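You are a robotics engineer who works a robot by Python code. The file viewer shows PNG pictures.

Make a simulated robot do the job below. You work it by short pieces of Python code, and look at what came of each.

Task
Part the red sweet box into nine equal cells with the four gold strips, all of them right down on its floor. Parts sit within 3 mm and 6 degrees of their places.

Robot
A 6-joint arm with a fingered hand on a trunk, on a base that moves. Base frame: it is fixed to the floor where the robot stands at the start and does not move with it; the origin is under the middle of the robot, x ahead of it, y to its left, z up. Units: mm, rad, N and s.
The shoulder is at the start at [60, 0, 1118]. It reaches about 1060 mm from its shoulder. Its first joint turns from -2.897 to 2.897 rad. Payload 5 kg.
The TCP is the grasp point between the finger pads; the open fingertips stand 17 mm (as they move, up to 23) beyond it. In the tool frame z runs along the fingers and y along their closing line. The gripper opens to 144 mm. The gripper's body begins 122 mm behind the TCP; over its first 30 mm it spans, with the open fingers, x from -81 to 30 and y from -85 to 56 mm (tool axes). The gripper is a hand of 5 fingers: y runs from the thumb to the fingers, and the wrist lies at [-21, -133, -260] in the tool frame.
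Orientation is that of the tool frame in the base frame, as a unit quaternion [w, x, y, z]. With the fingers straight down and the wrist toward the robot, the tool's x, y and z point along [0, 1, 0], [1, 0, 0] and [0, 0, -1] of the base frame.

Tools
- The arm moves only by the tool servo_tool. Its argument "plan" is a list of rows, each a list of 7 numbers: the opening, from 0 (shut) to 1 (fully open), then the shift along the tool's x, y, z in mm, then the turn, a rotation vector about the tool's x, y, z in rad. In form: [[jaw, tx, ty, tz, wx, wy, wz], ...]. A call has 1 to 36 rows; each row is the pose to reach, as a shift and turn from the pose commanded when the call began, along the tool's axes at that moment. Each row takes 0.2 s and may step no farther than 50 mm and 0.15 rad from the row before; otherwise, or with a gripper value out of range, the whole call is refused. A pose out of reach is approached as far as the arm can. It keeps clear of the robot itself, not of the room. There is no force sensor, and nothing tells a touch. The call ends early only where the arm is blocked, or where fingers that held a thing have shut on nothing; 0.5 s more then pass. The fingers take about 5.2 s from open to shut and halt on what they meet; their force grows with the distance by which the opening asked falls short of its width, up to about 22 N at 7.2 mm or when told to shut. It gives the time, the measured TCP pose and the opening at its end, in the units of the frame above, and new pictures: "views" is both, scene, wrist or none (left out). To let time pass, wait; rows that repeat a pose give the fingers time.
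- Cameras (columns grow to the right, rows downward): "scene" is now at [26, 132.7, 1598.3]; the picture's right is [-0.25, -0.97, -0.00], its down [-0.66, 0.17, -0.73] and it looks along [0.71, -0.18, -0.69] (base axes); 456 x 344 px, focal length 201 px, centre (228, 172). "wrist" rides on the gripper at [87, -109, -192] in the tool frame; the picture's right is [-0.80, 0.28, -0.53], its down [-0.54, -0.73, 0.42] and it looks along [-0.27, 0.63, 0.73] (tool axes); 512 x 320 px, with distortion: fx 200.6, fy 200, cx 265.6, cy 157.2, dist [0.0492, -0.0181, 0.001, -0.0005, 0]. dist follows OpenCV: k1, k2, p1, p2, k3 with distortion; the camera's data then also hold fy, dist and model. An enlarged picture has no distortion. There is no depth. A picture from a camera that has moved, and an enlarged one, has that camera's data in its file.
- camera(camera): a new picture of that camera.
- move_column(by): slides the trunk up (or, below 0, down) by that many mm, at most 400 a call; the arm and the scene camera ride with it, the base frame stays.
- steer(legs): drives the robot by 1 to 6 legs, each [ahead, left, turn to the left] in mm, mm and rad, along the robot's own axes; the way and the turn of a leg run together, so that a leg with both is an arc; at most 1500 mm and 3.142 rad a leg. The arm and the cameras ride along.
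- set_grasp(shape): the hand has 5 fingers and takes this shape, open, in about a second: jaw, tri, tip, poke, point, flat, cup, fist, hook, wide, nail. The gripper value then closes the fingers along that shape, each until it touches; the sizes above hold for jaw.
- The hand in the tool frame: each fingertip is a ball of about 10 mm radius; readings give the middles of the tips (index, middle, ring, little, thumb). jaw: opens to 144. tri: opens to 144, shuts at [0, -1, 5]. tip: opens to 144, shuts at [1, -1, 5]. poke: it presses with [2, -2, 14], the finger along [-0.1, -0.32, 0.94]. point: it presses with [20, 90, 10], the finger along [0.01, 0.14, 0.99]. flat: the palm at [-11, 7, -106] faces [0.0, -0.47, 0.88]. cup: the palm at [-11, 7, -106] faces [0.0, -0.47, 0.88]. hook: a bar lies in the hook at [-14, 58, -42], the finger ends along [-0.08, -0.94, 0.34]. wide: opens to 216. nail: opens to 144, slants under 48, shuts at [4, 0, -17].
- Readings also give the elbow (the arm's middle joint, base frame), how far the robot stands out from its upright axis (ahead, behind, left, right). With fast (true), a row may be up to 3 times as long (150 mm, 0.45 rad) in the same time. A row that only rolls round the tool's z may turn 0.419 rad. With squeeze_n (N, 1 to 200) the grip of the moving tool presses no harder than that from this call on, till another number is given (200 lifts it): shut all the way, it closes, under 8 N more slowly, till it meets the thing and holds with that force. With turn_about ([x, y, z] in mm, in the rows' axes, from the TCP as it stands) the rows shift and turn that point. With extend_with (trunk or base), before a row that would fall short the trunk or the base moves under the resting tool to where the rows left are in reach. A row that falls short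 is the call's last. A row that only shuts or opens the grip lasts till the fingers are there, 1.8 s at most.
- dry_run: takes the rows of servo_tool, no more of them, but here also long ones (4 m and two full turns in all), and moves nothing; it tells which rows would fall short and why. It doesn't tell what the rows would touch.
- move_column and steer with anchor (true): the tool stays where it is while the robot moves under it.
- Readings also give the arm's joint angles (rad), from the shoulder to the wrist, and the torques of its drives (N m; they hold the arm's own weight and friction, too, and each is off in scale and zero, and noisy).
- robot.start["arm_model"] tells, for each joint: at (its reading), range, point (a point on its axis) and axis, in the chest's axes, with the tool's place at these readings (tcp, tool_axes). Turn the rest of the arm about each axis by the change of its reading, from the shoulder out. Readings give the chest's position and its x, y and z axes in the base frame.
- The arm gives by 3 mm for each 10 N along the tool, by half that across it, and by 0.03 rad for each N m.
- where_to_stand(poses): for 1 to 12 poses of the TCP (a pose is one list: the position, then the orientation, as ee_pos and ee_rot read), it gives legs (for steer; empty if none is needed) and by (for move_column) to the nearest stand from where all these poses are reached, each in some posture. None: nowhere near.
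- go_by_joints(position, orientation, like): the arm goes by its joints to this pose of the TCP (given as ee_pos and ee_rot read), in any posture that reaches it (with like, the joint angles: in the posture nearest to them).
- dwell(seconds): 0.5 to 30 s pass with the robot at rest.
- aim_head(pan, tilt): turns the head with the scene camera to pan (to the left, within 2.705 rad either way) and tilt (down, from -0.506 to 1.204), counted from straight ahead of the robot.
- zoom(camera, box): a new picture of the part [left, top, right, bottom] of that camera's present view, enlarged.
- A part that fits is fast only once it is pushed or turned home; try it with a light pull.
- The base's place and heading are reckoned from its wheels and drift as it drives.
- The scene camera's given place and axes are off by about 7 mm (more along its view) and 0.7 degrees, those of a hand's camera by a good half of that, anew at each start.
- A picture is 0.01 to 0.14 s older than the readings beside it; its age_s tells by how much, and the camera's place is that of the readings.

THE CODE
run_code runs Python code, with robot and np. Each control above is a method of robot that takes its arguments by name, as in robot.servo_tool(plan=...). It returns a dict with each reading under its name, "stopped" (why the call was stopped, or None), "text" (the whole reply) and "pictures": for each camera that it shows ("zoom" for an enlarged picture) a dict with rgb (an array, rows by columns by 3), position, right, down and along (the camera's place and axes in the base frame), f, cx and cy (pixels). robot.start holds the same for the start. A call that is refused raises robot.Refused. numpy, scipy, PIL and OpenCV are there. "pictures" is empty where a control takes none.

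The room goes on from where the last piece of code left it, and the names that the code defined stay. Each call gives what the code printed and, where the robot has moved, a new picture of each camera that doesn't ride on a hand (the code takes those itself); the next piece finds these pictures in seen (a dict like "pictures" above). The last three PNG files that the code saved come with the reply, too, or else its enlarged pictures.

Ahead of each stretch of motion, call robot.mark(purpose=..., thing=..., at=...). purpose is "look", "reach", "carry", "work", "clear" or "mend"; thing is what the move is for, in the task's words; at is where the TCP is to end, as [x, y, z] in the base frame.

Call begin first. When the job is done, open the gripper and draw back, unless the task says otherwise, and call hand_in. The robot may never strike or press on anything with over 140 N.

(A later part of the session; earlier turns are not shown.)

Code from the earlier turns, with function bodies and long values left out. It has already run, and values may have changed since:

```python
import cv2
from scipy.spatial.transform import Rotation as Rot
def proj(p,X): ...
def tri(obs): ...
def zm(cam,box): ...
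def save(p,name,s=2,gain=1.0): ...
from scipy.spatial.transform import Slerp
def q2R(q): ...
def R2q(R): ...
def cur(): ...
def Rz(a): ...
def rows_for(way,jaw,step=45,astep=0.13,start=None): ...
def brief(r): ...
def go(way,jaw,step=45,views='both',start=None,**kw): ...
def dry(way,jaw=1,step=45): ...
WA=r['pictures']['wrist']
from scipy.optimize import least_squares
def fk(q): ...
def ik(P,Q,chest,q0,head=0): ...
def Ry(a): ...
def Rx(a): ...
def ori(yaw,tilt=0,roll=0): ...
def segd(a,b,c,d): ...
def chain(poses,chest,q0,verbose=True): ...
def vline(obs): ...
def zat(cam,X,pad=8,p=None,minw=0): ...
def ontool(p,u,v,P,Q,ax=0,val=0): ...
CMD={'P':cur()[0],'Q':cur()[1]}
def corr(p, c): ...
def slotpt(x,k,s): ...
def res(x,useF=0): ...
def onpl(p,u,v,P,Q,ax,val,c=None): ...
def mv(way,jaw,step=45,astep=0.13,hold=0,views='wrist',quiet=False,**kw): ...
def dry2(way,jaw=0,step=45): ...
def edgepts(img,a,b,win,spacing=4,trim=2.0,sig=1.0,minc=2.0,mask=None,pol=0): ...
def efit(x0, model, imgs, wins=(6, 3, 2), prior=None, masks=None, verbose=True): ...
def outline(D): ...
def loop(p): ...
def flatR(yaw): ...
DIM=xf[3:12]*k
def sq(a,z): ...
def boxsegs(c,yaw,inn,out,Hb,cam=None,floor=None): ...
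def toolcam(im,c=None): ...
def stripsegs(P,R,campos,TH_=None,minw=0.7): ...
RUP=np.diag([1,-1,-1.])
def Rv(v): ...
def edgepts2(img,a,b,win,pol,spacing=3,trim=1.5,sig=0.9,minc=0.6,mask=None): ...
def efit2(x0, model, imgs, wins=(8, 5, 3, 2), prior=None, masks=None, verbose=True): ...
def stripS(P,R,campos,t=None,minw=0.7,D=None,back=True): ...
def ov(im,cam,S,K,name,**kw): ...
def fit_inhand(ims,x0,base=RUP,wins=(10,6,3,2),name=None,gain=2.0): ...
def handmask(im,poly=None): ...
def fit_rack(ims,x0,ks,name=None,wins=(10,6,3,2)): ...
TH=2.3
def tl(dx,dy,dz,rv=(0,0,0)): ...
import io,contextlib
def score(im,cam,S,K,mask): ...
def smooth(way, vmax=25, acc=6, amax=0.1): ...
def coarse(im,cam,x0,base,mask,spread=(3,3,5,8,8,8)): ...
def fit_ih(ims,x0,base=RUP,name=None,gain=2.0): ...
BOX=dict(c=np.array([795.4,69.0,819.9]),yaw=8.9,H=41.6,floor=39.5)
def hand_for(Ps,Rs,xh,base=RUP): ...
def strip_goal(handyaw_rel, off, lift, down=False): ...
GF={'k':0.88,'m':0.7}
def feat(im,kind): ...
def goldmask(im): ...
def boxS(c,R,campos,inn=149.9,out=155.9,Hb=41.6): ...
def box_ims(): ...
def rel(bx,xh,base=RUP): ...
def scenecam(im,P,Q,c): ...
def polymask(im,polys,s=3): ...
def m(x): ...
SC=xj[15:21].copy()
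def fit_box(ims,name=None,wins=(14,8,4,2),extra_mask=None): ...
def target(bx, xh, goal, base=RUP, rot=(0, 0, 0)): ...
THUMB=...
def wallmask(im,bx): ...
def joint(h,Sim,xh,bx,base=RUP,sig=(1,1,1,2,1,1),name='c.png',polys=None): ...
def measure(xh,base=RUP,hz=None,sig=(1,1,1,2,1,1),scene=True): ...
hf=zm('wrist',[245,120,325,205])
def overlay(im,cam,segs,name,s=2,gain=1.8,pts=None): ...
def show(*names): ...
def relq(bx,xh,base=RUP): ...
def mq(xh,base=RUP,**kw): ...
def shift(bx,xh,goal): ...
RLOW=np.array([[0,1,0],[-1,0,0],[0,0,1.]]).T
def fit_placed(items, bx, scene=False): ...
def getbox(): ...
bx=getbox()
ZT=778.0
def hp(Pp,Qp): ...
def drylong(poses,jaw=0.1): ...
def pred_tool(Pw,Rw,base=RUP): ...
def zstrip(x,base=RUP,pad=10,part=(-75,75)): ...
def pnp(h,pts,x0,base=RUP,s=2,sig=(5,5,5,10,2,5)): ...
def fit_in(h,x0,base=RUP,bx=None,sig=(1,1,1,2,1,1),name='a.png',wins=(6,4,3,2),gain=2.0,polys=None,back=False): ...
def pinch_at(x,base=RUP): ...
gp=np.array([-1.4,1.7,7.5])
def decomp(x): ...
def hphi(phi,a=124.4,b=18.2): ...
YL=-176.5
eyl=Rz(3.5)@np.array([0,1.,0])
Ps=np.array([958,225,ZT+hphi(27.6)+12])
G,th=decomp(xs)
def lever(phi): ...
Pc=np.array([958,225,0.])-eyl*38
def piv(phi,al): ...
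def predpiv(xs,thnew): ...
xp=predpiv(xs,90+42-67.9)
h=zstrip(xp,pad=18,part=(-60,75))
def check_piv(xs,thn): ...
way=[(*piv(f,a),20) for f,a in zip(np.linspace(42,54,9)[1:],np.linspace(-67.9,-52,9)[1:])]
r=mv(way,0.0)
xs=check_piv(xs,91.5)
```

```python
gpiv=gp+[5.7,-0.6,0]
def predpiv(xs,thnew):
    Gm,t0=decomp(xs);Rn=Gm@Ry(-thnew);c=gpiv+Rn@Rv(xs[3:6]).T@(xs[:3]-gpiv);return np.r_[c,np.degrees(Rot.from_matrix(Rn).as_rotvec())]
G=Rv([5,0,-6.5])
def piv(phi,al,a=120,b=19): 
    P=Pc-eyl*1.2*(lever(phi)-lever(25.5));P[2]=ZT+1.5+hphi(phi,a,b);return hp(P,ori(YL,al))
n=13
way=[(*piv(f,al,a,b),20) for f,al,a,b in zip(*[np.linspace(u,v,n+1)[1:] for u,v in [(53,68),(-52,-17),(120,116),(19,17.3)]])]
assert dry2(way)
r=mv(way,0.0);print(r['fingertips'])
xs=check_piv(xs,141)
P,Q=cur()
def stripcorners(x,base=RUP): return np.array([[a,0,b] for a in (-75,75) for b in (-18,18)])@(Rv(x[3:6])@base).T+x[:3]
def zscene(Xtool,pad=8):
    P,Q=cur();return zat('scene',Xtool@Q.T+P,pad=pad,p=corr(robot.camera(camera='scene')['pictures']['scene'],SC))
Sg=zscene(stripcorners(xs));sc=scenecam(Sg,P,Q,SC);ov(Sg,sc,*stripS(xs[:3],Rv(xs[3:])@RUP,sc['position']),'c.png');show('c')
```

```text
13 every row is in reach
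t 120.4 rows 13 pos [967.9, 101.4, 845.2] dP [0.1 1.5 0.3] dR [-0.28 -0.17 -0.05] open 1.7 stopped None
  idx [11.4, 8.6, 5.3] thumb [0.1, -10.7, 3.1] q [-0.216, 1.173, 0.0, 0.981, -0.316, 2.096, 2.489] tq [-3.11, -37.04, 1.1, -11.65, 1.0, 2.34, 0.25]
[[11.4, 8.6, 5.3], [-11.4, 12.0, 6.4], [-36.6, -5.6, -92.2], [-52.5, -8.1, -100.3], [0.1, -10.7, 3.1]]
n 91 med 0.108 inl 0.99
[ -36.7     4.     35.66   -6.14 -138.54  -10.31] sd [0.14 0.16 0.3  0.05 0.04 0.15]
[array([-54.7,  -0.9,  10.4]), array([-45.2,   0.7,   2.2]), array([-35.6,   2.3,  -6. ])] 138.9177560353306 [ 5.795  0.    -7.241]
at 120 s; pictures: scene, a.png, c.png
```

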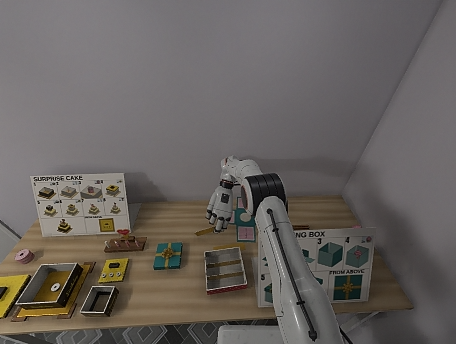

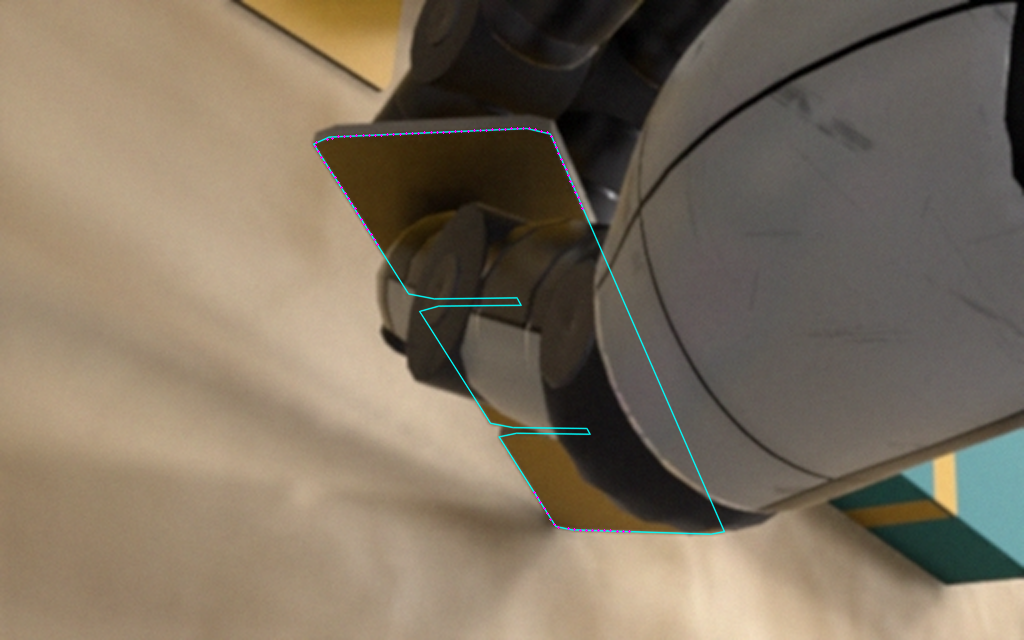

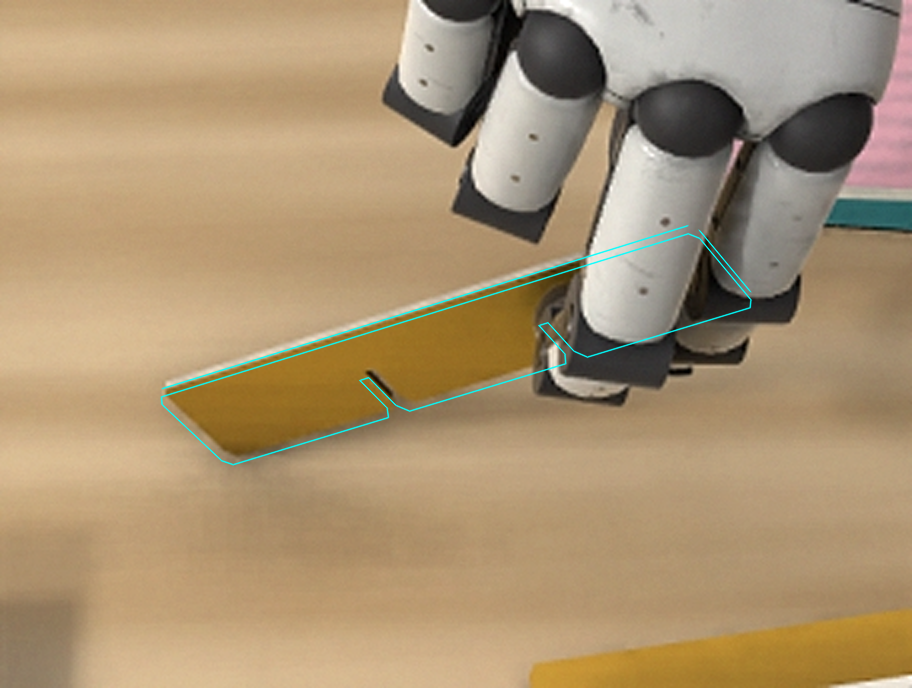

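```python
cam=toolcam(hf)
iD=ontool(cam,432/3,578/3,np.zeros(3),np.eye(3),0,23.5);iP=ontool(cam,638/3,330/3,np.zeros(3),np.eye(3),0,26);print(iD,iP,np.linalg.norm(iD-iP))
def fingers(op=0):
    ch=[[((11,10.5+8*op,8.3),9.7),((12.5,iD[1]+8*op,iD[2]),11.5),((14,iP[1]+7*op,iP[2]),12.5),((18,30,-90),14)],
        [((-12.8,13.4+5*op,9),10),((-13,33+5*op,-7),11.5),((-13,52+5*op,-28),12.5)],
        [((-1.3,-9-7.5*op,6.5),11.5),((-1,-20-6*op,-23),14.5),((0,-35,-70),17)]]
    out=[]
    for k,c in enumerate(ch):
        for (a,ra),(b,rb) in zip(c[:-1],c[1:]):
            for t in np.linspace(0,1,8): out.append(np.r_[np.array(a)*(1-t)+np.array(b)*t,ra*(1-t)+rb*t,k])
    return np.array(out)
OBS=[([75,-78,-44],[78,78,0]),([-78,-78,-44],[-75,78,0]),([-78,75,-44],[78,78,0]),([-78,-78,-44],[78,-75,0]),([23.2,-75,-42],[25.5,75,-6]),([-26.7,-75,-42],[-24.4,75,-6]),([-78,-78,-50],[78,78,-42])]
def clearance(x,base,Rs,c,op,obs=OBS):
    F=fingers(op);X=(F[:,:3]-x[:3])@(Rv(x[3:6])@base)@Rs.T+c;best=(1e9,)
    for j,(lo,hi) in enumerate(obs):
        d=np.linalg.norm(X-np.clip(X,lo,hi),axis=1)-F[:,3];i=d.argmin();best=min(best,(round(d[i],1),j,int(F[i,4])))
    return best
RUPPER=np.array([[-1,0,0],[0,1,0],[0,0,-1.]]).T
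print(np.round(ori(-90)@Ry(-180)@RUP))
for t in (139,145,150,155,160,170):
    xp=predpiv(xs,t);o=[]
    for yy in (25,-25):
        for e in np.arange(0,37,1.):
            c=min(clearance(xp,RUP,RUPPER,np.array([-0.6,yy,12-e]),op) for op in (0,1))
            if c[0]<0.5: break
        o.append((yy,e-1,c))
    X=np.array([[72.8,0,18],[50,0,18],[74.4,0,5]])@(Rv(xp[3:])@RUP).T+xp[:3]
    print(t,o,[round(cv2.pointPolygonTest(np.array(THUMB,np.float32),(float(2*u),float(2*v)),True)) for u,v in proj(toolcam(WA),X)])
```

```text
[ 23.5    17.91  -13.785] [ 26.     28.773 -49.663] 37.56958754546467
[[-1. -0.  0.]
 [-0.  1.  0.]
 [-0.  0. -1.]]
139 [(25, np.float64(9.0), (np.float64(-0.2), 0, 0)), (-25, np.float64(9.0), (np.float64(-0.2), 0, 0))] [-5, 3, 0]
145 [(25, np.float64(12.0), (np.float64(-0.0), 0, 0)), (-25, np.float64(12.0), (np.float64(-0.0), 0, 0))] [0, 7, 6]
150 [(25, np.float64(13.0), (np.float64(-0.0), 4, 1)), (-25, np.float64(13.0), (np.float64(-0.0), 4, 1))] [5, 11, 11]
155 [(25, np.float64(11.0), (np.float64(-0.1), 4, 1)), (-25, np.float64(11.0), (np.float64(-0.1), 4, 1))] [10, 16, 9]
160 [(25, np.float64(9.0), (np.float64(-0.1), 4, 1)), (-25, np.float64(9.0), (np.float64(-0.1), 4, 1))] [10, 20, 7]
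170 [(25, np.float64(5.0), (np.float64(0.2), 4, 1)), (-25, np.float64(5.0), (np.float64(0.2), 4, 1))] [6, 22, 4]
at 120 s; pictures: none, as the robot has not moved
```

```python
BOX['c']=np.array([791.0,69.4,822.8]);BOX['yaw']=9.04
def upper_pose(xs,yy,zc,Ru=RUPPER,base=RUP): return hand_for(BOX['c']+Rz(BOX['yaw'])@[-0.6,yy,zc],Rz(BOX['yaw'])@Ru,xs,base)
Pa,Qa=upper_pose(xs,25.3,33);Pf,_=upper_pose(xs,25.3,3);Pa=Pa-[0.3,1.5,0]
robot.mark(purpose='carry',thing='fourth gold strip',at=Pf.round().tolist())
sl=Slerp([0,1],Rot.from_matrix([CMD['Q'],Qa]))
way=smooth([(CMD['P']+[0,-3,14],CMD['Q']),(CMD['P']+[-8,-3,50],hp([0,0,0],ori(-168,-36))[1]),(Pa+[25,0,22],hp([0,0,0],ori(-90,-41))[1]),(Pa,Qa)],vmax=20,acc=5,amax=0.1)
for P_,Q_,_ in way[::2]:
    X=stripcorners(xs)@Q_.T+P_;print(P_.round(),X[X[:,2].argmin()].round())
assert dry2(way+[(Pf,Qa)])
r=mv(way,0.0);print(r['fingertips'])
GF.update(k=0.86,m=0.68)
xs=check_piv(xs,decomp(xs)[1])
bx=getbox();rel(bx,xs);show('a','b')
```

```text
[968.  99. 851.] [959. 205. 781.]
[966.  97. 867.] [953. 208. 805.]
[962.  97. 886.] [938. 216. 844.]
[952.  97. 894.] [911. 215. 863.]
[938.  98. 892.] [875. 206. 863.]
[924.  99. 889.] [840. 192. 862.]
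[910. 100. 887.] [809. 175. 862.]
[895. 101. 885.] [782. 156. 861.]
[881. 102. 883.] [759. 134. 861.]
[867. 103. 880.] [741. 111. 859.]
[848. 104. 869.] [723.  90. 848.]
[836. 104. 858.] [712.  81. 838.]
24 would fall short: row 13, 14 (row 13: joint 5 at its end (1 is at the shoulder); short by 5.0 mm and 0.105 rad; another posture of the arm reaches the last pose; with extend_with the robot looks for a place from which the rows are in reach)
Traceback (most recent call last):
  File "code78", line 9, in <module>
    assert dry2(way+[(Pf,Qa)])
           ~~~~^^^^^^^^^^^^^^^
AssertionError
at 120 s; pictures: scene
```

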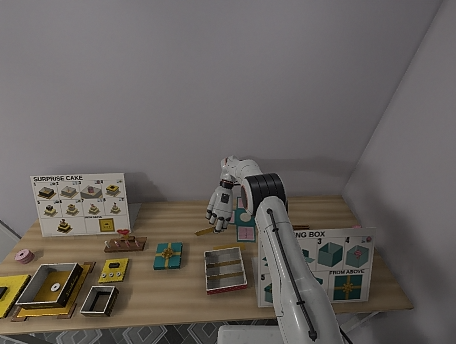

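```python
Qo=lambda y,t: hp([0,0,0],ori(y,t))[1]
way=smooth([(CMD['P']+[0,-2,16],CMD['Q']),([945,105,905],Qo(-165,-17)),([865,110,918],Qo(-110,-17)),(Pa+[4,2,36],Qo(-84,-30)),(Pa,Qa)],vmax=20,acc=5,amax=0.1)
q=r['joint angles'];chest=np.array(r['chest position'])
for P_,Q_,_ in way[::2]+[(Pf,Qa,0)]:
    X=stripcorners(xs)@Q_.T+P_;q,e,pts=ik(P_,Q_,chest,q);print(P_.round(),X[X[:,2].argmin()].round(),q.round(2),round(e,1))
print(dry2(way+[(Pf,Qa)]))
```

```text
[968.  99. 851.] [959. 206. 781.] [-0.21  1.17  0.    0.98 -0.33  2.11  2.48] 0.0
[961. 100. 874.] [946. 206. 804.] [-0.23  1.12  0.    1.01 -0.38  2.16  2.42] 0.0
[944. 105. 902.] [912. 207. 832.] [-0.28  1.07  0.    1.04 -0.51  2.25  2.28] 0.0
[927. 106. 908.] [875. 200. 838.] [-0.33  1.04  0.    1.07 -0.64  2.29  2.13] 0.0
[910. 107. 911.] [841. 189. 841.] [-0.39  1.01  0.    1.12 -0.74  2.28  2.01] 0.0
[893. 108. 913.] [809. 174. 843.] [-0.45  0.96  0.    1.2  -0.82  2.24  1.92] 0.0
[877. 109. 916.] [781. 157. 846.] [-0.52  0.91  0.    1.29 -0.87  2.17  1.85] 0.0
[863. 109. 915.] [758. 138. 847.] [-0.57  0.88  0.    1.36 -0.92  2.11  1.77] 0.0
[852. 108. 906.] [739. 118. 849.] [-0.61  0.9   0.    1.37 -0.99  2.11  1.61] 0.0
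[843. 106. 895.] [724.  96. 848.] [-0.64  0.92  0.    1.39 -1.04  2.08  1.48] 0.0
[838. 105. 873.] [715.  85. 843.] [-0.64  1.04  0.    1.28 -1.13  2.2   1.28] 0.0
[836. 104. 858.] [860. 105. 838.] [-0.64  1.12  0.    1.2  -1.19  2.28  1.17] 0.0
[837. 105. 828.] [861. 106. 808.] [-0.64  1.19  0.    1.16 -1.16  2.24  1.2 ] 0.0
24 every row is in reach
True
at 120 s; pictures: scene
```

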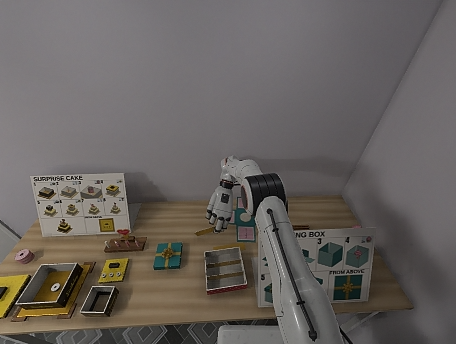

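```python
r=mv(way,0.0,views='both');print(r['fingertips'])
GF.update(k=0.86,m=0.68)
xs=check_piv(xs,decomp(xs)[1])
bx=getbox();rel(bx,xs);show('a','b')
```

```text
t 125.6 rows 23 pos [836.1, 105.4, 856.4] dP [-0.1  1.7 -1.6] dR [-0.13 -0.25  0.04] open 0.9 stopped None
  idx [11.8, 8.9, 5.9] thumb [1.3, -8.5, 4.6] q [-0.642, 1.121, 0.0, 1.203, -1.19, 2.279, 1.173] tq [-2.35, -34.01, 1.0, -10.37, -1.14, 1.37, 0.27]
[[11.8, 8.9, 5.9], [-12.1, 11.8, 7.0], [-34.4, -6.2, -92.7], [-52.5, -8.1, -100.3], [1.3, -8.5, 4.6]]
n 73 med 0.1 inl 0.93
[ -32.97    2.55   36.54   -5.89 -134.85   -9.95] sd [0.26 0.31 0.64 0.12 0.09 0.16]
[array([-51.9,  -2. ,  10.5]), array([-42.9,  -0.4,   1.7]), array([-33.9,   1.2,  -7.1])] 135.20047643314908 [ 5.449  0.    -7.244]
n 2151 med 0.186 inl 0.96
box [-13.83  26.13  60.8    0.13  -0.22  -0.19   3.25] world [790.5  67.5 824. ] yaw 8.85
strip in box: centre [ 2.15 28.26 26.59] rot err [-0.54 -3.7   0.47] bottom over floor 50.59
at 126 s; pictures: scene, a.png, b.png
```

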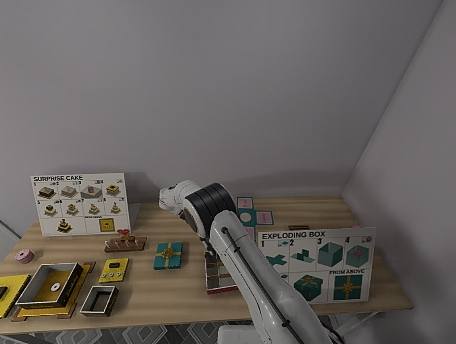

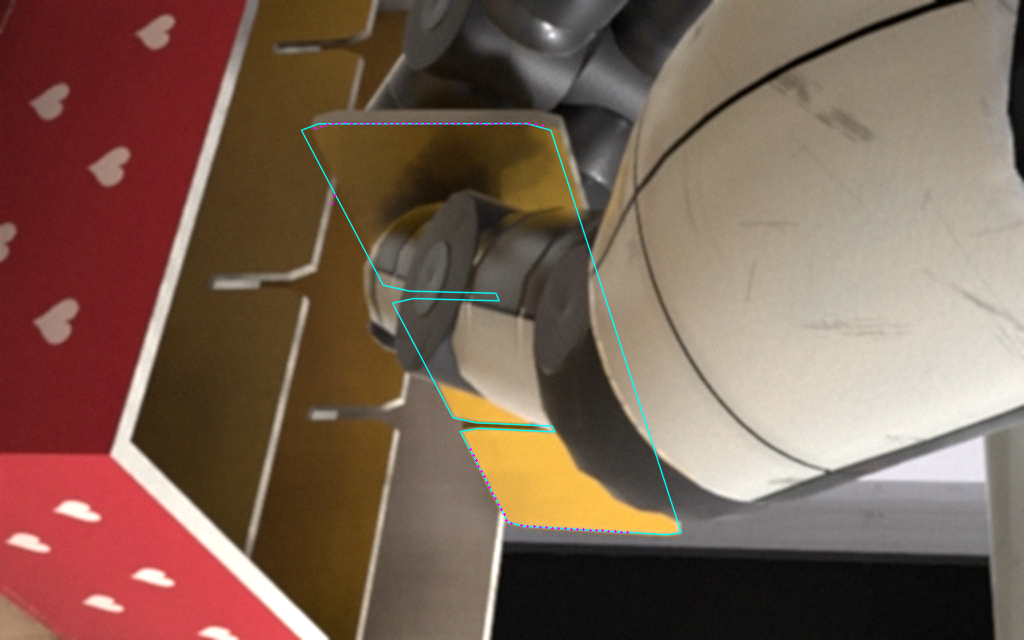

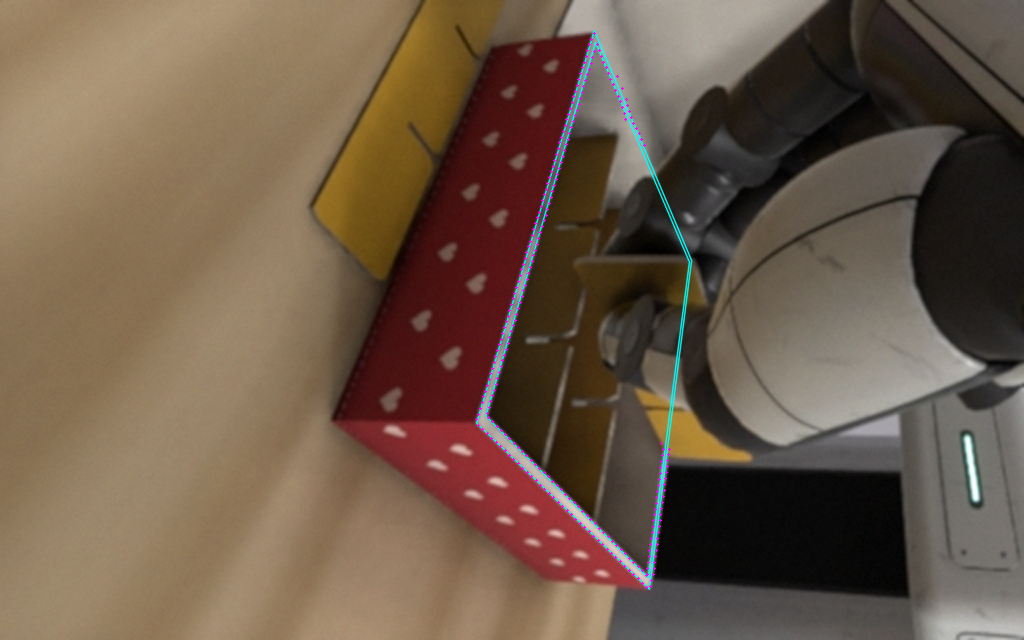

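```python
def zpart(x,u0,u1,base=RUP,pad=8): return zstrip(x,base,pad,part=(u0,u1))
ha=zpart(xs,-75,-35);hb=zpart(xs,10,75)
save(ha,'a.png',2,2.6);save(hb,'b.png',2,1.5)
```

```text
at 126 s; pictures: a.png, b.png
```

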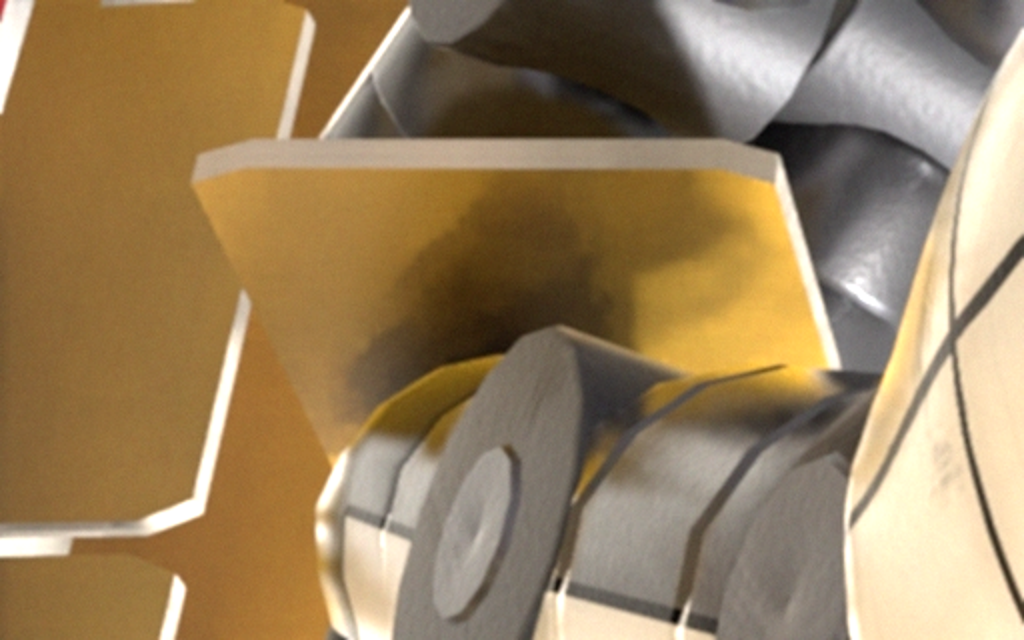

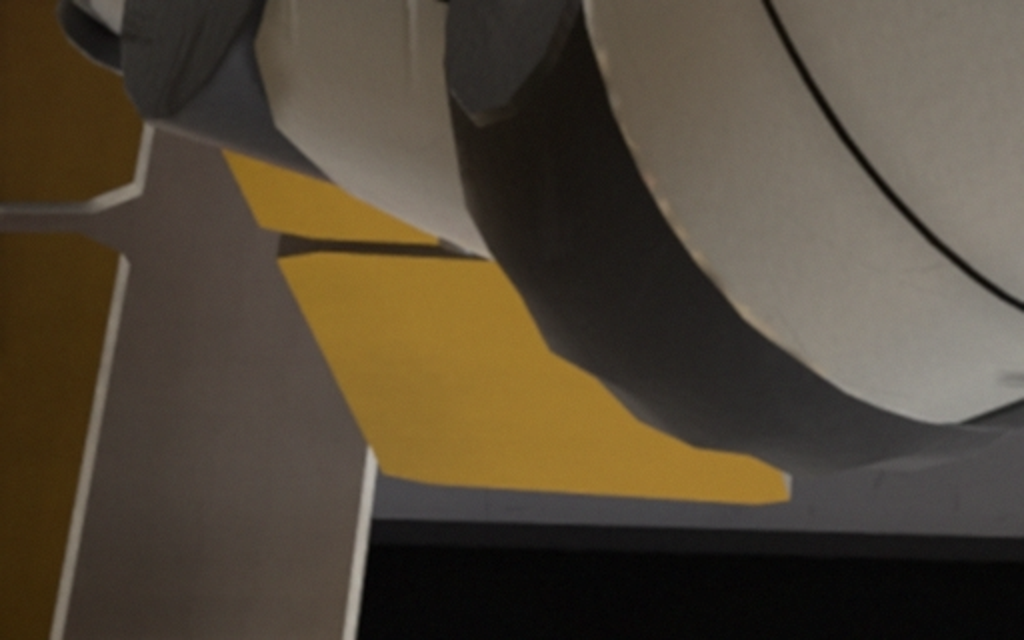

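```python
def pnp2(obs,x0,base=RUP,s=2,sig=(5,5,5,5,5,5)):
    x0=np.array(x0,float)
    def f(x):
        R=Rv(x[3:6])@base;o=[]
        for h,pts in obs:
            cam=toolcam(h);sg=np.sign((R.T@(cam['position']-x[:3]))[1])
            X=np.array([[a,sg*TH/2,b] for (a,b),_ in pts])@R.T+x[:3];o+=list((proj(cam,X)-np.array([uv for _,uv in pts])/s).ravel())
        return np.r_[o,(x-x0)/np.array(sig)]
    s_=least_squares(f,x0);print('pnp',s_.x.round(2),np.abs(s_.fun[:-6]).max().round(1));return s_.x
x1=pnp2([(ha,[((-72.8,18),(192,183)),((-74.4,15),(246,169)),((-74.4,-15),(718,169)),((-72.8,-18),(774,183))]),(hb,[((22,18),(259,226)),((28,18),(278,257)),((72.8,18),(383,473)),((72.8,-18),(789,498)),((74.4,-15),(754,506))])],xs)
def toray(h,poly,s=2): return [((u/s-h['cx'])/h['f'],(v/s-h['cy'])/h['f']) for u,v in poly]
THP=toray(ha,[(1024,0),(950,150),(868,360),(680,358),(560,312),(490,343),(370,390),(305,490),(305,600)])+toray(hb,[(50,40),(135,135),(320,190),(470,270),(540,365),(690,462),(750,468),(800,488),(1024,470)])+toray(hb,[(1400,400),(1400,-600)])
def raymask(h,P):
    M=np.zeros(h['rgb'].shape[:2],np.uint8);cv2.fillPoly(M,[(np.array(P)*h['f']+[h['cx'],h['cy']]).astype(np.int32)],1);return M>0
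def fit_any(ims,x0,base=RUP,wins=(4,3,2),sig=(3,3,3,3,3,3),extra=None):
    cams=[toolcam(i) for i in ims];x0=np.array(x0,float)
    def m(x):
        S,K=stripS(x[:3],Rv(x[3:6])@base,cams[0]['position'],back=False);S=S[::2,:2];return [(c,S) for c in cams]
    mk=[raymask(i,THP)|(extra(i) if extra else False) for i in ims]
    x=efit(x0,m,ims,wins=wins,masks=mk,prior=lambda x:(x-x0)/np.array(sig))
    for j,n in zip(range(len(ims)),'ac'): overlay(ims[j],*m(x)[j],n+'.png',pts=efit.data[j][1])
    print(x.round(2),'sd',(efit.sd*0.4).round(2));return x
xs=fit_any([ha,hb],x1);print(pinch_at(xs),decomp(xs)[1])
PLACED=[(np.array([24.3,-0.15,-24.2]),RLOW),(np.array([-25.5,0.6,-24.2]),Rv([0,0,-0.3])@RLOW)]
def occl(h,bx,items):
    # mask of what the box walls (and given plates) hide for things behind them
    cam=toolcam(h);o=bx[1].T@(cam['position']-bx[0]);M=np.zeros(h['rgb'].shape[:2],np.uint8)
    for (A,B),n in zip(loop(sq(74.5,0.6)),[(1,0,0),(0,-1,0),(-1,0,0),(0,1,0)]):
        n=np.array(n)
        if o@n>70: cv2.fillPoly(M,[proj(cam,np.array([A,B,B+30*n-[0,0,44],A+30*n-[0,0,44]])@bx[1].T+bx[0]).astype(np.int32)],1)
    for c,R in items:
        X=np.array([[a,t,b] for a in (-75,75) for t in (-1.5,1.5) for b in (-18.5,18.5)])@R.T+c
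        cv2.fillPoly(M,[cv2.convexHull(proj(cam,X@bx[1].T+bx[0]).astype(np.int32))],1)
    return M>0
def fit_scene(bx,held=None,name='b.png'):
    P,Q=cur();pw=toolcam(robot.camera(camera='wrist')['pictures']['wrist'])
    ims=[zat('wrist',np.array([[a,b,c] for a in (-27,27) for b in yy for c in (-25,-5)])@bx[1].T+bx[0],pad=6,p=pw) for yy in ((10,50),(-45,-10))]+box_ims()
    cams=[toolcam(i) for i in ims];o=bx[1].T@(cams[0]['position']-bx[0])
    order=sorted(range(2),key=lambda i:abs(o[0]-PLACED[i][0][0]))
    hl=[] if held is None else [(bx[1].T@(held[0][:3]-bx[0]),bx[1].T@Rv(held[0][3:6])@held[1])]
    def plate(i,it):
        M=np.zeros(i['rgb'].shape[:2],np.uint8)
        for c,R in it: cv2.fillPoly(M,[cv2.convexHull(proj(toolcam(i),(np.array([[a,t,b] for a in (-75,75) for t in (-1.5,1.5) for b in (-18.5,18.5)])@R.T+c)@bx[1].T+bx[0]).astype(np.int32))],1)
        return M>0
    M0=[handmask(i)|plate(i,hl) for i in ims];M1=[a|occl(i,bx,PLACED[2:]) for a,i in zip(M0,ims)];M2=[a|plate(i,[PLACED[order[0]]]) for a,i in zip(M1,ims)]
    def m(x):
        c=bx[0]+x[:3];R=bx[1]@Rv(x[3:6]);S,K=boxS(c,R,cams[0]['position'],BOX['mean']-x[6],BOX['mean']+x[6]);S=[S[:8]];K=K[:8]
        for j,i in enumerate(order):
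            d=x[7+4*j:11+4*j];s,k=stripS(c+R@(PLACED[i][0]+[d[0],d[1],0]),R@Rv([0,d[2],d[3]])@PLACED[i][1],cams[0]['position'],back=False);S.append(s);K=K+k
        S=np.concatenate(S);return [(cm,S,K) for cm in cams]
    x0=np.r_[np.zeros(6),3.17,np.zeros(8)];ns=2*len(outline(DIM))
    x=efit2(x0,m,ims,wins=(8,4,2),masks=lambda x,vi,si:(M0 if si<8 else M1 if si<8+ns else M2)[vi],prior=lambda x:(x-x0)/np.r_[3,3,3,1,1,1,0.1,[0.1]*8])
    ov(ims[0],*m(x)[0],name,pts=efit2.data[0][1]);print('scene',x.round(2),order)
    return bx[0]+x[:3],bx[1]@Rv(x[3:6])
def report(bx,x,base=RUP):
    p,e=rel(bx,x,base);R=bx[1].T@Rv(x[3:6])@base
    print('   low corners/mouths',[(p+R@[u,0,18]).round(1).tolist() for u in (-74.4,-25,25,74.4)]);print('   slot ends',[(p+R@[u,0,-0.4]).round(1).tolist() for u in (-25,25)]);return p,e
report(bx,xs)
bx2=fit_scene(bx,(xs,RUP));report(bx2,xs);show('a','c','b')
```

```text
pnp [ -34.93    4.47   39.57   -5.32 -134.35  -10.34] 4.3
n 259 rms 0.207
[ -33.92    3.34   37.54   -5.59 -134.31  -10.15] sd [0.05 0.05 0.1  0.02 0.01 0.04]
[array([-53.2,  -1. ,  11.1]), array([-44.2,   0.6,   2.2]), array([-35.3,   2.1,  -6.7])] 134.66140821715516
strip in box: centre [ 0.75 27.5  26.6 ] rot err [-0.46 -4.26  0.24] bottom over floor 50.6
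   low corners/mouths [[76.3, 27.7, 14.2], [27.0, 27.5, 10.5], [-22.8, 27.2, 6.8], [-72.1, 27.0, 3.1]]
   slot ends [[25.7, 27.6, 28.9], [-24.2, 27.4, 25.1]]
n 3323 med 0.152 inl 0.97
scene [ 0.02 -0.01 -0.02  0.   -0.   -0.    3.26  0.02  0.03  0.03  0.07  0.14
  0.1   0.06 -0.06] [0, 1]
strip in box: centre [ 0.73 27.49 26.59] rot err [-0.47 -4.26  0.24] bottom over floor 50.59
   low corners/mouths [[76.3, 27.7, 14.2], [27.0, 27.5, 10.5], [-22.9, 27.2, 6.8], [-72.1, 27.0, 3.1]]
   slot ends [[25.6, 27.6, 28.8], [-24.2, 27.4, 25.1]]
at 126 s; pictures: a.png, c.png, b.png
```

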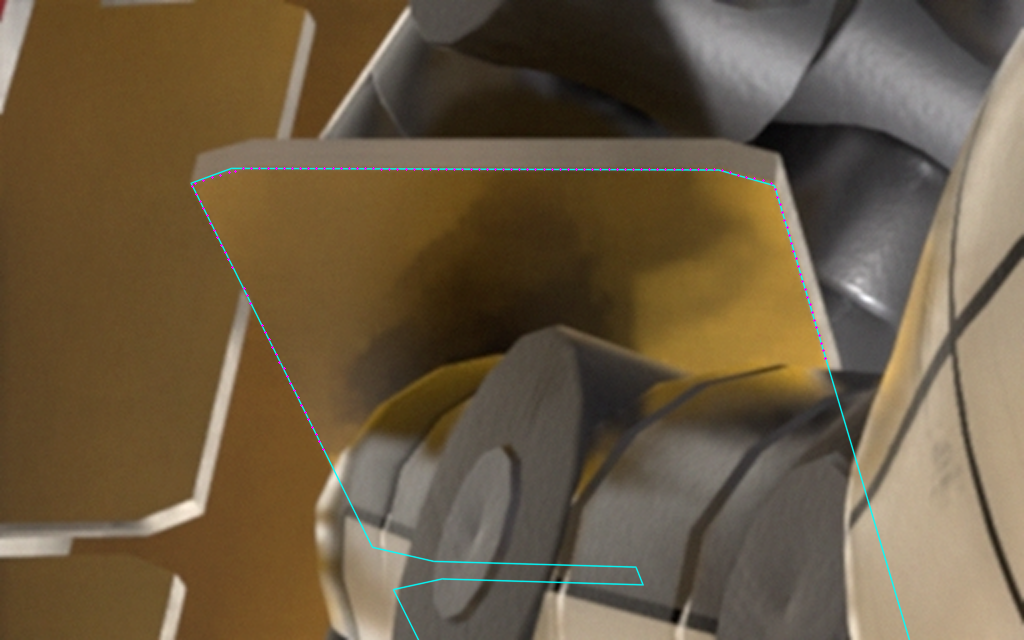

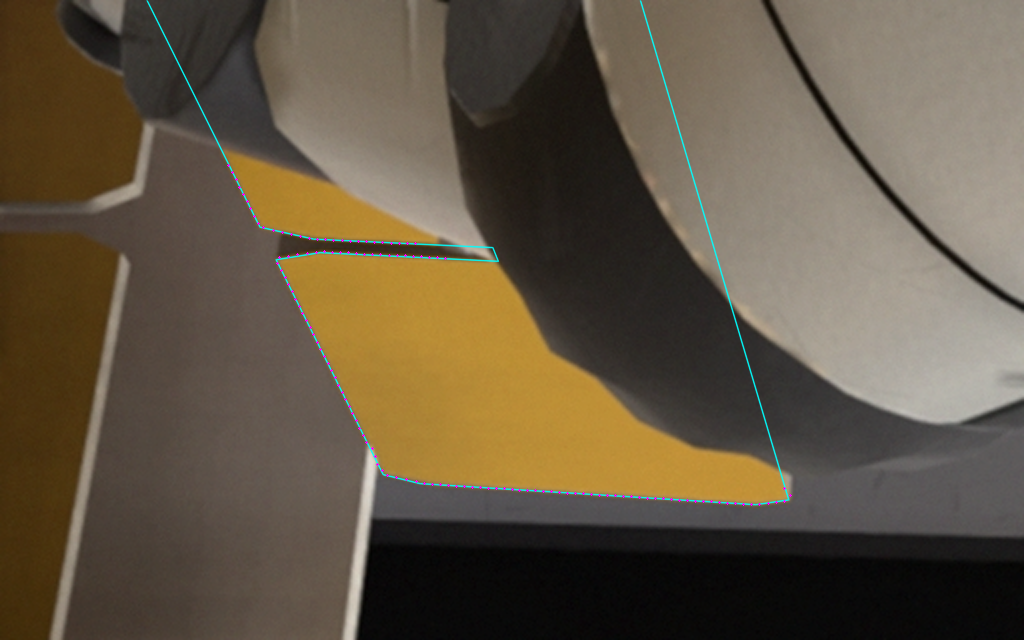

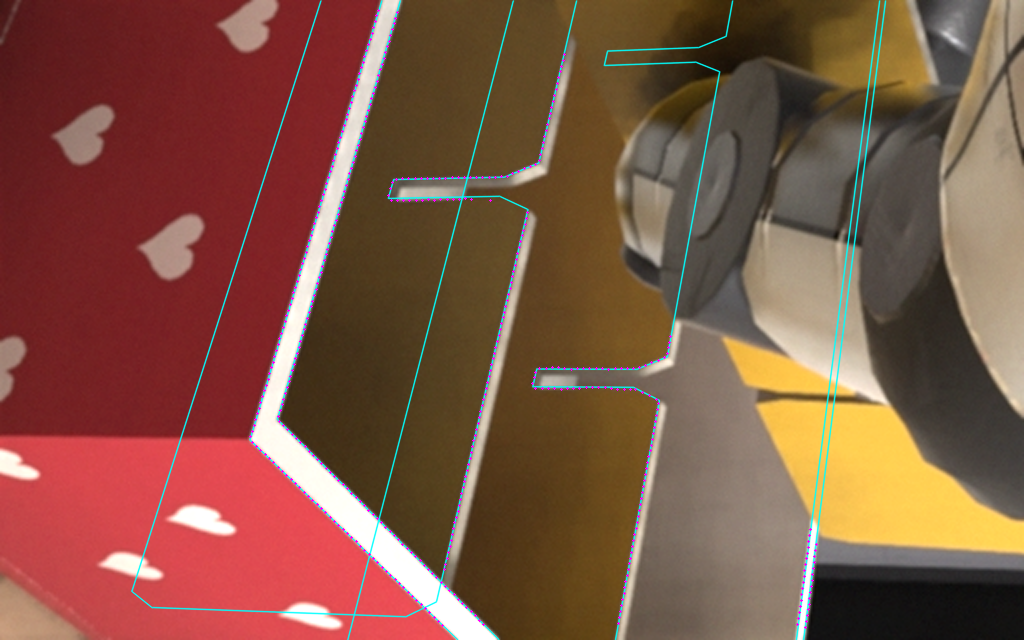

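```python
print(tri([(sc,748/2,345/2),(toolcam(hf),432/3,578/3)]),tri([(sc,799/2,295/2),(toolcam(hf),638/3,330/3)]))
bx=bx2
for tilt in (0,-2.5,-4.3):
    for zc in np.arange(12,-10,-0.5):
        c=min(clearance(xs,RUP,Ry(tilt)@RUPPER,np.array([-0.5,25.2,zc]),op) for op in (0,1))
        if c[0]<0.5: break
    print(tilt,zc+0.5,c)
r=mv(smooth([target(bx,xs,[-0.5,25.2,21.5],rot=(0,-3,-0.3))],vmax=2.5,acc=1.5,amax=0.02),0.0,quiet=True)
def meas2(xs,base=RUP,parts=((-75,-35),(10,75)),hide=True):
    f=io.StringIO()
    with contextlib.redirect_stdout(f):
        bx=getbox();ims=[zpart(xs,*p,base) for p in parts]
        x=fit_any(ims,xs,base,wins=(10,6,4,2),sig=(1.5,1.5,1.5,2,2,2),extra=(lambda i:hidden(i,bx,xs,base)) if hide else None)
        bx=fit_scene(bx,(x,base))
    print('   '+'\n   '.join(f.getvalue().strip().split('\n')[1:]));report(bx,x,base);meas2.ims=ims;return x,bx
def hidden(h,bx,x,base):
    # pixels where the held strip's plane lies behind a wall or a placed strip
    cam=toolcam(h);H,W=h['rgb'].shape[:2];u,v=np.meshgrid(np.arange(0,W,2)+1.,np.arange(0,H,2)+1.)
    d=cam['along']+((u-cam['cx'])/cam['f'])[...,None]*cam['right']+((v-cam['cy'])/cam['f'])[...,None]*cam['down']
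    n=(Rv(x[3:6])@base)[:,1];t=((x[:3]-cam['position'])@n)/(d@n)
    o=bx[1].T@(cam['position']-bx[0]);db=d@bx[1];M=np.zeros(u.shape,bool)
    for lo,hi in OBS:
        t1=(np.array(lo)-0.5-o)/db;t2=(np.array(hi)+0.5-o)/db;a=np.minimum(t1,t2).max(-1);b=np.maximum(t1,t2).min(-1);M|=(a<b)&(a<t)
    return cv2.dilate(cv2.resize(M.astype(np.uint8),(W,H),interpolation=cv2.INTER_NEAREST),np.ones((5,5)))>0
xs,bx=meas2(xs);show('c','b')
```

```text
(array([ 24.672,  20.972, -10.451]), [2.38, 2.38]) (array([ 26.972,  33.456, -45.561]), [2.7, 2.7])
0 5.0 (np.float64(0.4), 0, 0)
-2.5 1.5 (np.float64(0.2), 0, 0)
-4.3 -1.0 (np.float64(0.1), 0, 0)
t 126.7 rows 4 pos [834.2, 101.9, 852.0] dP [-1.4  1.1  0.2] dR [-0.22 -0.13  0.22] open 0.9 stopped None
   box [-14.4   24.8   56.16   0.23  -0.32  -0.1    3.25] world [789.9  66.6 824.2] yaw 8.94
   n 254 rms 0.312
   [ -33.83    3.25   37.47   -5.54 -134.23  -10.15] sd [0.05 0.06 0.11 0.02 0.01 0.06]
   n 3240 med 0.182 inl 0.95
   scene [-0.02  0.01  0.03  0.   -0.   -0.    3.26 -0.04 -0.02  0.01  0.05  0.09
     0.08  0.04 -0.03] [0, 1]
strip in box: centre [-0.96 25.61 23.15] rot err [-0.18 -2.86 -0.23] bottom over floor 47.15
   low corners/mouths [[74.2, 25.2, 8.9], [24.9, 25.4, 6.4], [-25.0, 25.6, 3.9], [-74.4, 25.8, 1.5]]
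   slot ends [[24.0, 25.5, 24.8], [-25.9, 25.7, 22.3]]
at 127 s; pictures: scene, c.png, b.png
```

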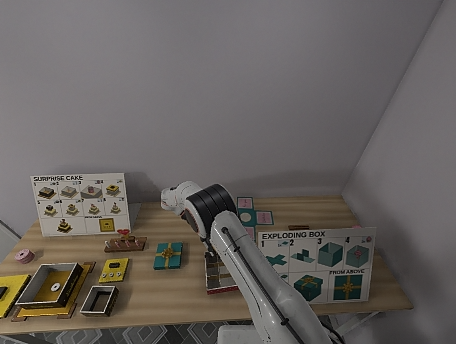

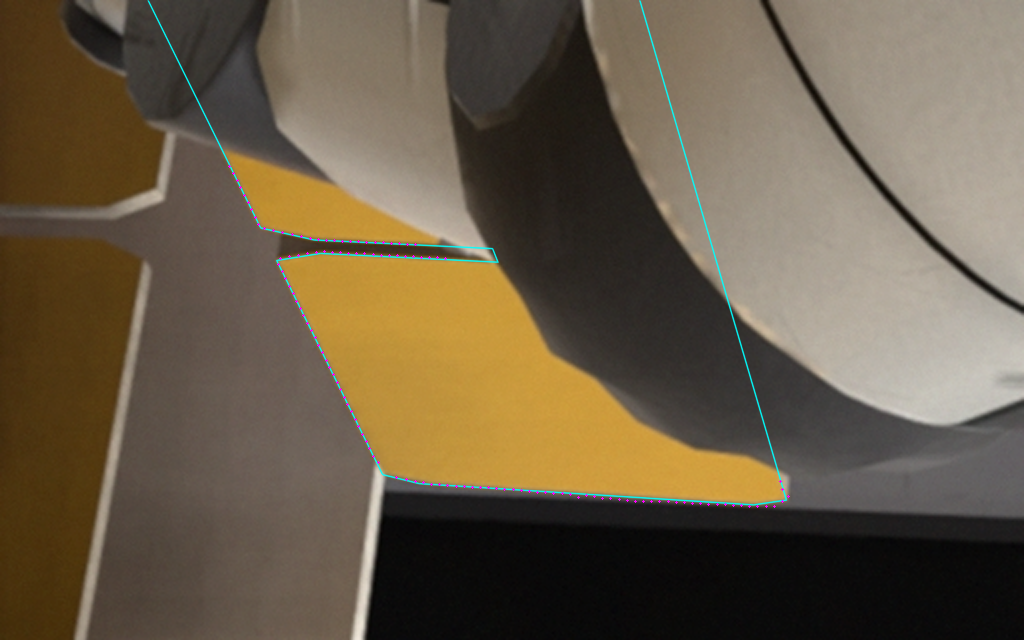

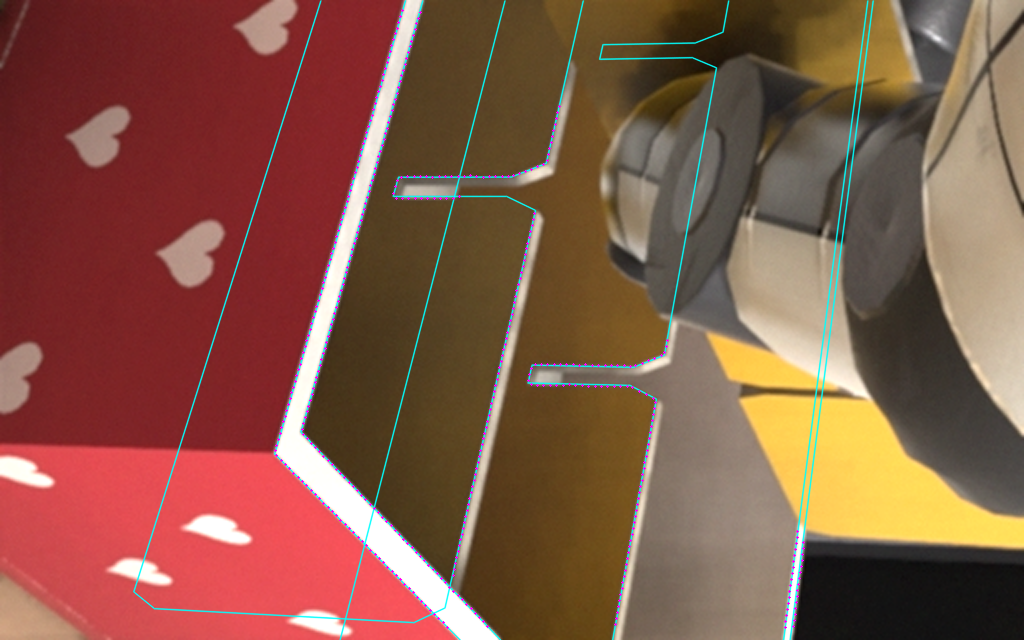

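```python
r=mv([(*shift(bx,xs,[-0.55,25.4,20]),2),(*shift(bx,xs,[-0.55,25.3,12.5]),2)],0.0,quiet=True)
xs,bx=meas2(xs);show('b')
```

```text
t 128.2 rows 6 pos [837.3, 102.5, 840.2] dP [ 1.2  1.8 -1. ] dR [-0.29 -0.3   0.01] open 0.9 stopped None
   box [-22.52  26.13  49.77   0.13  -0.47  -0.3    3.26] world [791.2  67.4 822.6] yaw 8.74
   n 224 rms 0.22
   [ -33.88    3.35   37.59   -5.58 -134.22  -10.2 ] sd [0.05 0.05 0.11 0.02 0.01 0.05]
   n 2850 med 0.186 inl 0.95
   scene [-0.02  0.01  0.04  0.    0.   -0.01  3.27 -0.05 -0.03 -0.02  0.03  0.06
     0.17  0.05 -0.06] [0, 1]
strip in box: centre [ 0.6  25.14 12.84] rot err [-0.13 -2.87 -0.22] bottom over floor 36.84
   low corners/mouths [[75.8, 24.8, -1.4], [26.5, 25.0, -3.9], [-23.5, 25.2, -6.4], [-72.8, 25.4, -8.9]]
   slot ends [[25.5, 25.0, 14.5], [-24.4, 25.2, 12.0]]
at 128 s; pictures: scene, b.png
```

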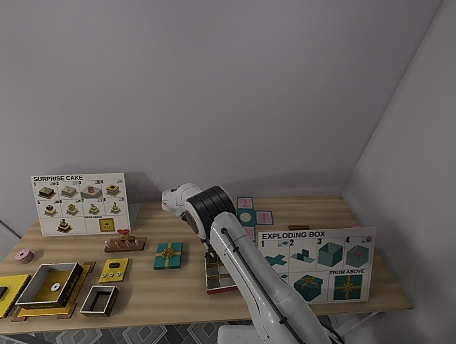

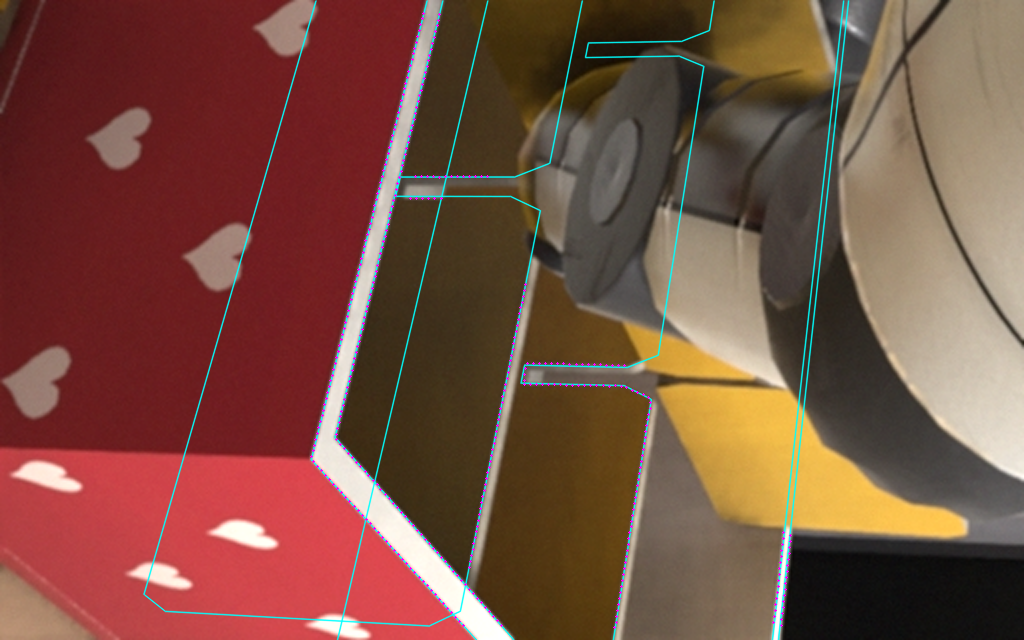

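```python
r=mv([(*shift(bx,xs,[-0.7,25.2,12.5]),2),(*shift(bx,xs,[-0.7,25.2,7]),1.5)],0.0,quiet=True)
xs,bx=meas2(xs);p,e=relq(bx,xs);show('b')
if abs(p[0]+0.6)<1 and abs(p[1]-25.2)<0.9 and abs(p[2]-7)<1.2:
    r=mv([(*shift(bx,xs,[-0.6,25.2,2.0]),1.5)],0.0,quiet=True)
    xs,bx=meas2(xs);show('b','a')
    p,e=relq(bx,xs);print([clearance(xs,RUP,bx[1].T@Rv(xs[3:])@RUP,p,op) for op in (0,1)])
```

```text
t 129.5 rows 5 pos [836.4, 102.0, 835.2] dP [ 1.6  1.4 -0.1] dR [-0.4  -0.26  0.06] open 0.9 stopped None
   box [-25.82  27.07  44.95   0.04  -0.4   -0.29   3.26] world [791.1  66.9 823.6] yaw 8.75
   n 154 rms 0.233
   [ -33.99    3.43   37.79   -5.53 -134.22  -10.23] sd [0.07 0.07 0.14 0.02 0.01 0.07]
   n 2463 med 0.187 inl 0.96
   scene [-0.01  0.    0.02  0.   -0.   -0.    3.27 -0.05  0.01 -0.02  0.07  0.04
     0.16  0.03 -0.05] [0, 1]
strip in box: centre [-0.48 25.09  6.89] rot err [-0.13 -2.88 -0.23] bottom over floor 30.89
   low corners/mouths [[74.7, 24.7, -7.3], [25.4, 24.9, -9.8], [-24.5, 25.1, -12.3], [-73.9, 25.3, -14.8]]
   slot ends [[24.5, 25.0, 8.6], [-25.5, 25.2, 6.0]]
t 130.7 rows 4 pos [834.7, 101.4, 830.0] dP [ 0.1  0.7 -0.4] dR [-0.26 -0.25  0.12] open 1.1 stopped None
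   box [-30.12  28.19  39.73   0.21  -0.42  -0.26   3.26] world [789.8  66.2 825.2] yaw 8.78
   n 91 rms 0.181
   [ -34.34    3.54   37.94   -5.4  -134.53  -10.34] sd [0.16 0.16 0.31 0.05 0.02 0.1 ]
   n 1913 med 0.163 inl 0.96
   scene [-0.02  0.01  0.03 -0.    0.    0.    3.26 -0.04  0.01 -0.01  0.02  0.06
     0.06  0.03 -0.06] [0, 1]
strip in box: centre [-1.19 25.06  0.18] rot err [-0.12 -2.58 -0.35] bottom over floor 24.18
   low corners/mouths [[73.9, 24.6, -14.5], [24.6, 24.9, -16.7], [-25.4, 25.2, -18.9], [-74.7, 25.5, -21.1]]
   slot ends [[23.8, 24.9, 1.7], [-26.2, 25.2, -0.5]]
[(np.float64(-0.1), 0, 0), (np.float64(1.1), 0, 0)]
at 131 s; pictures: scene, b.png, a.png
```

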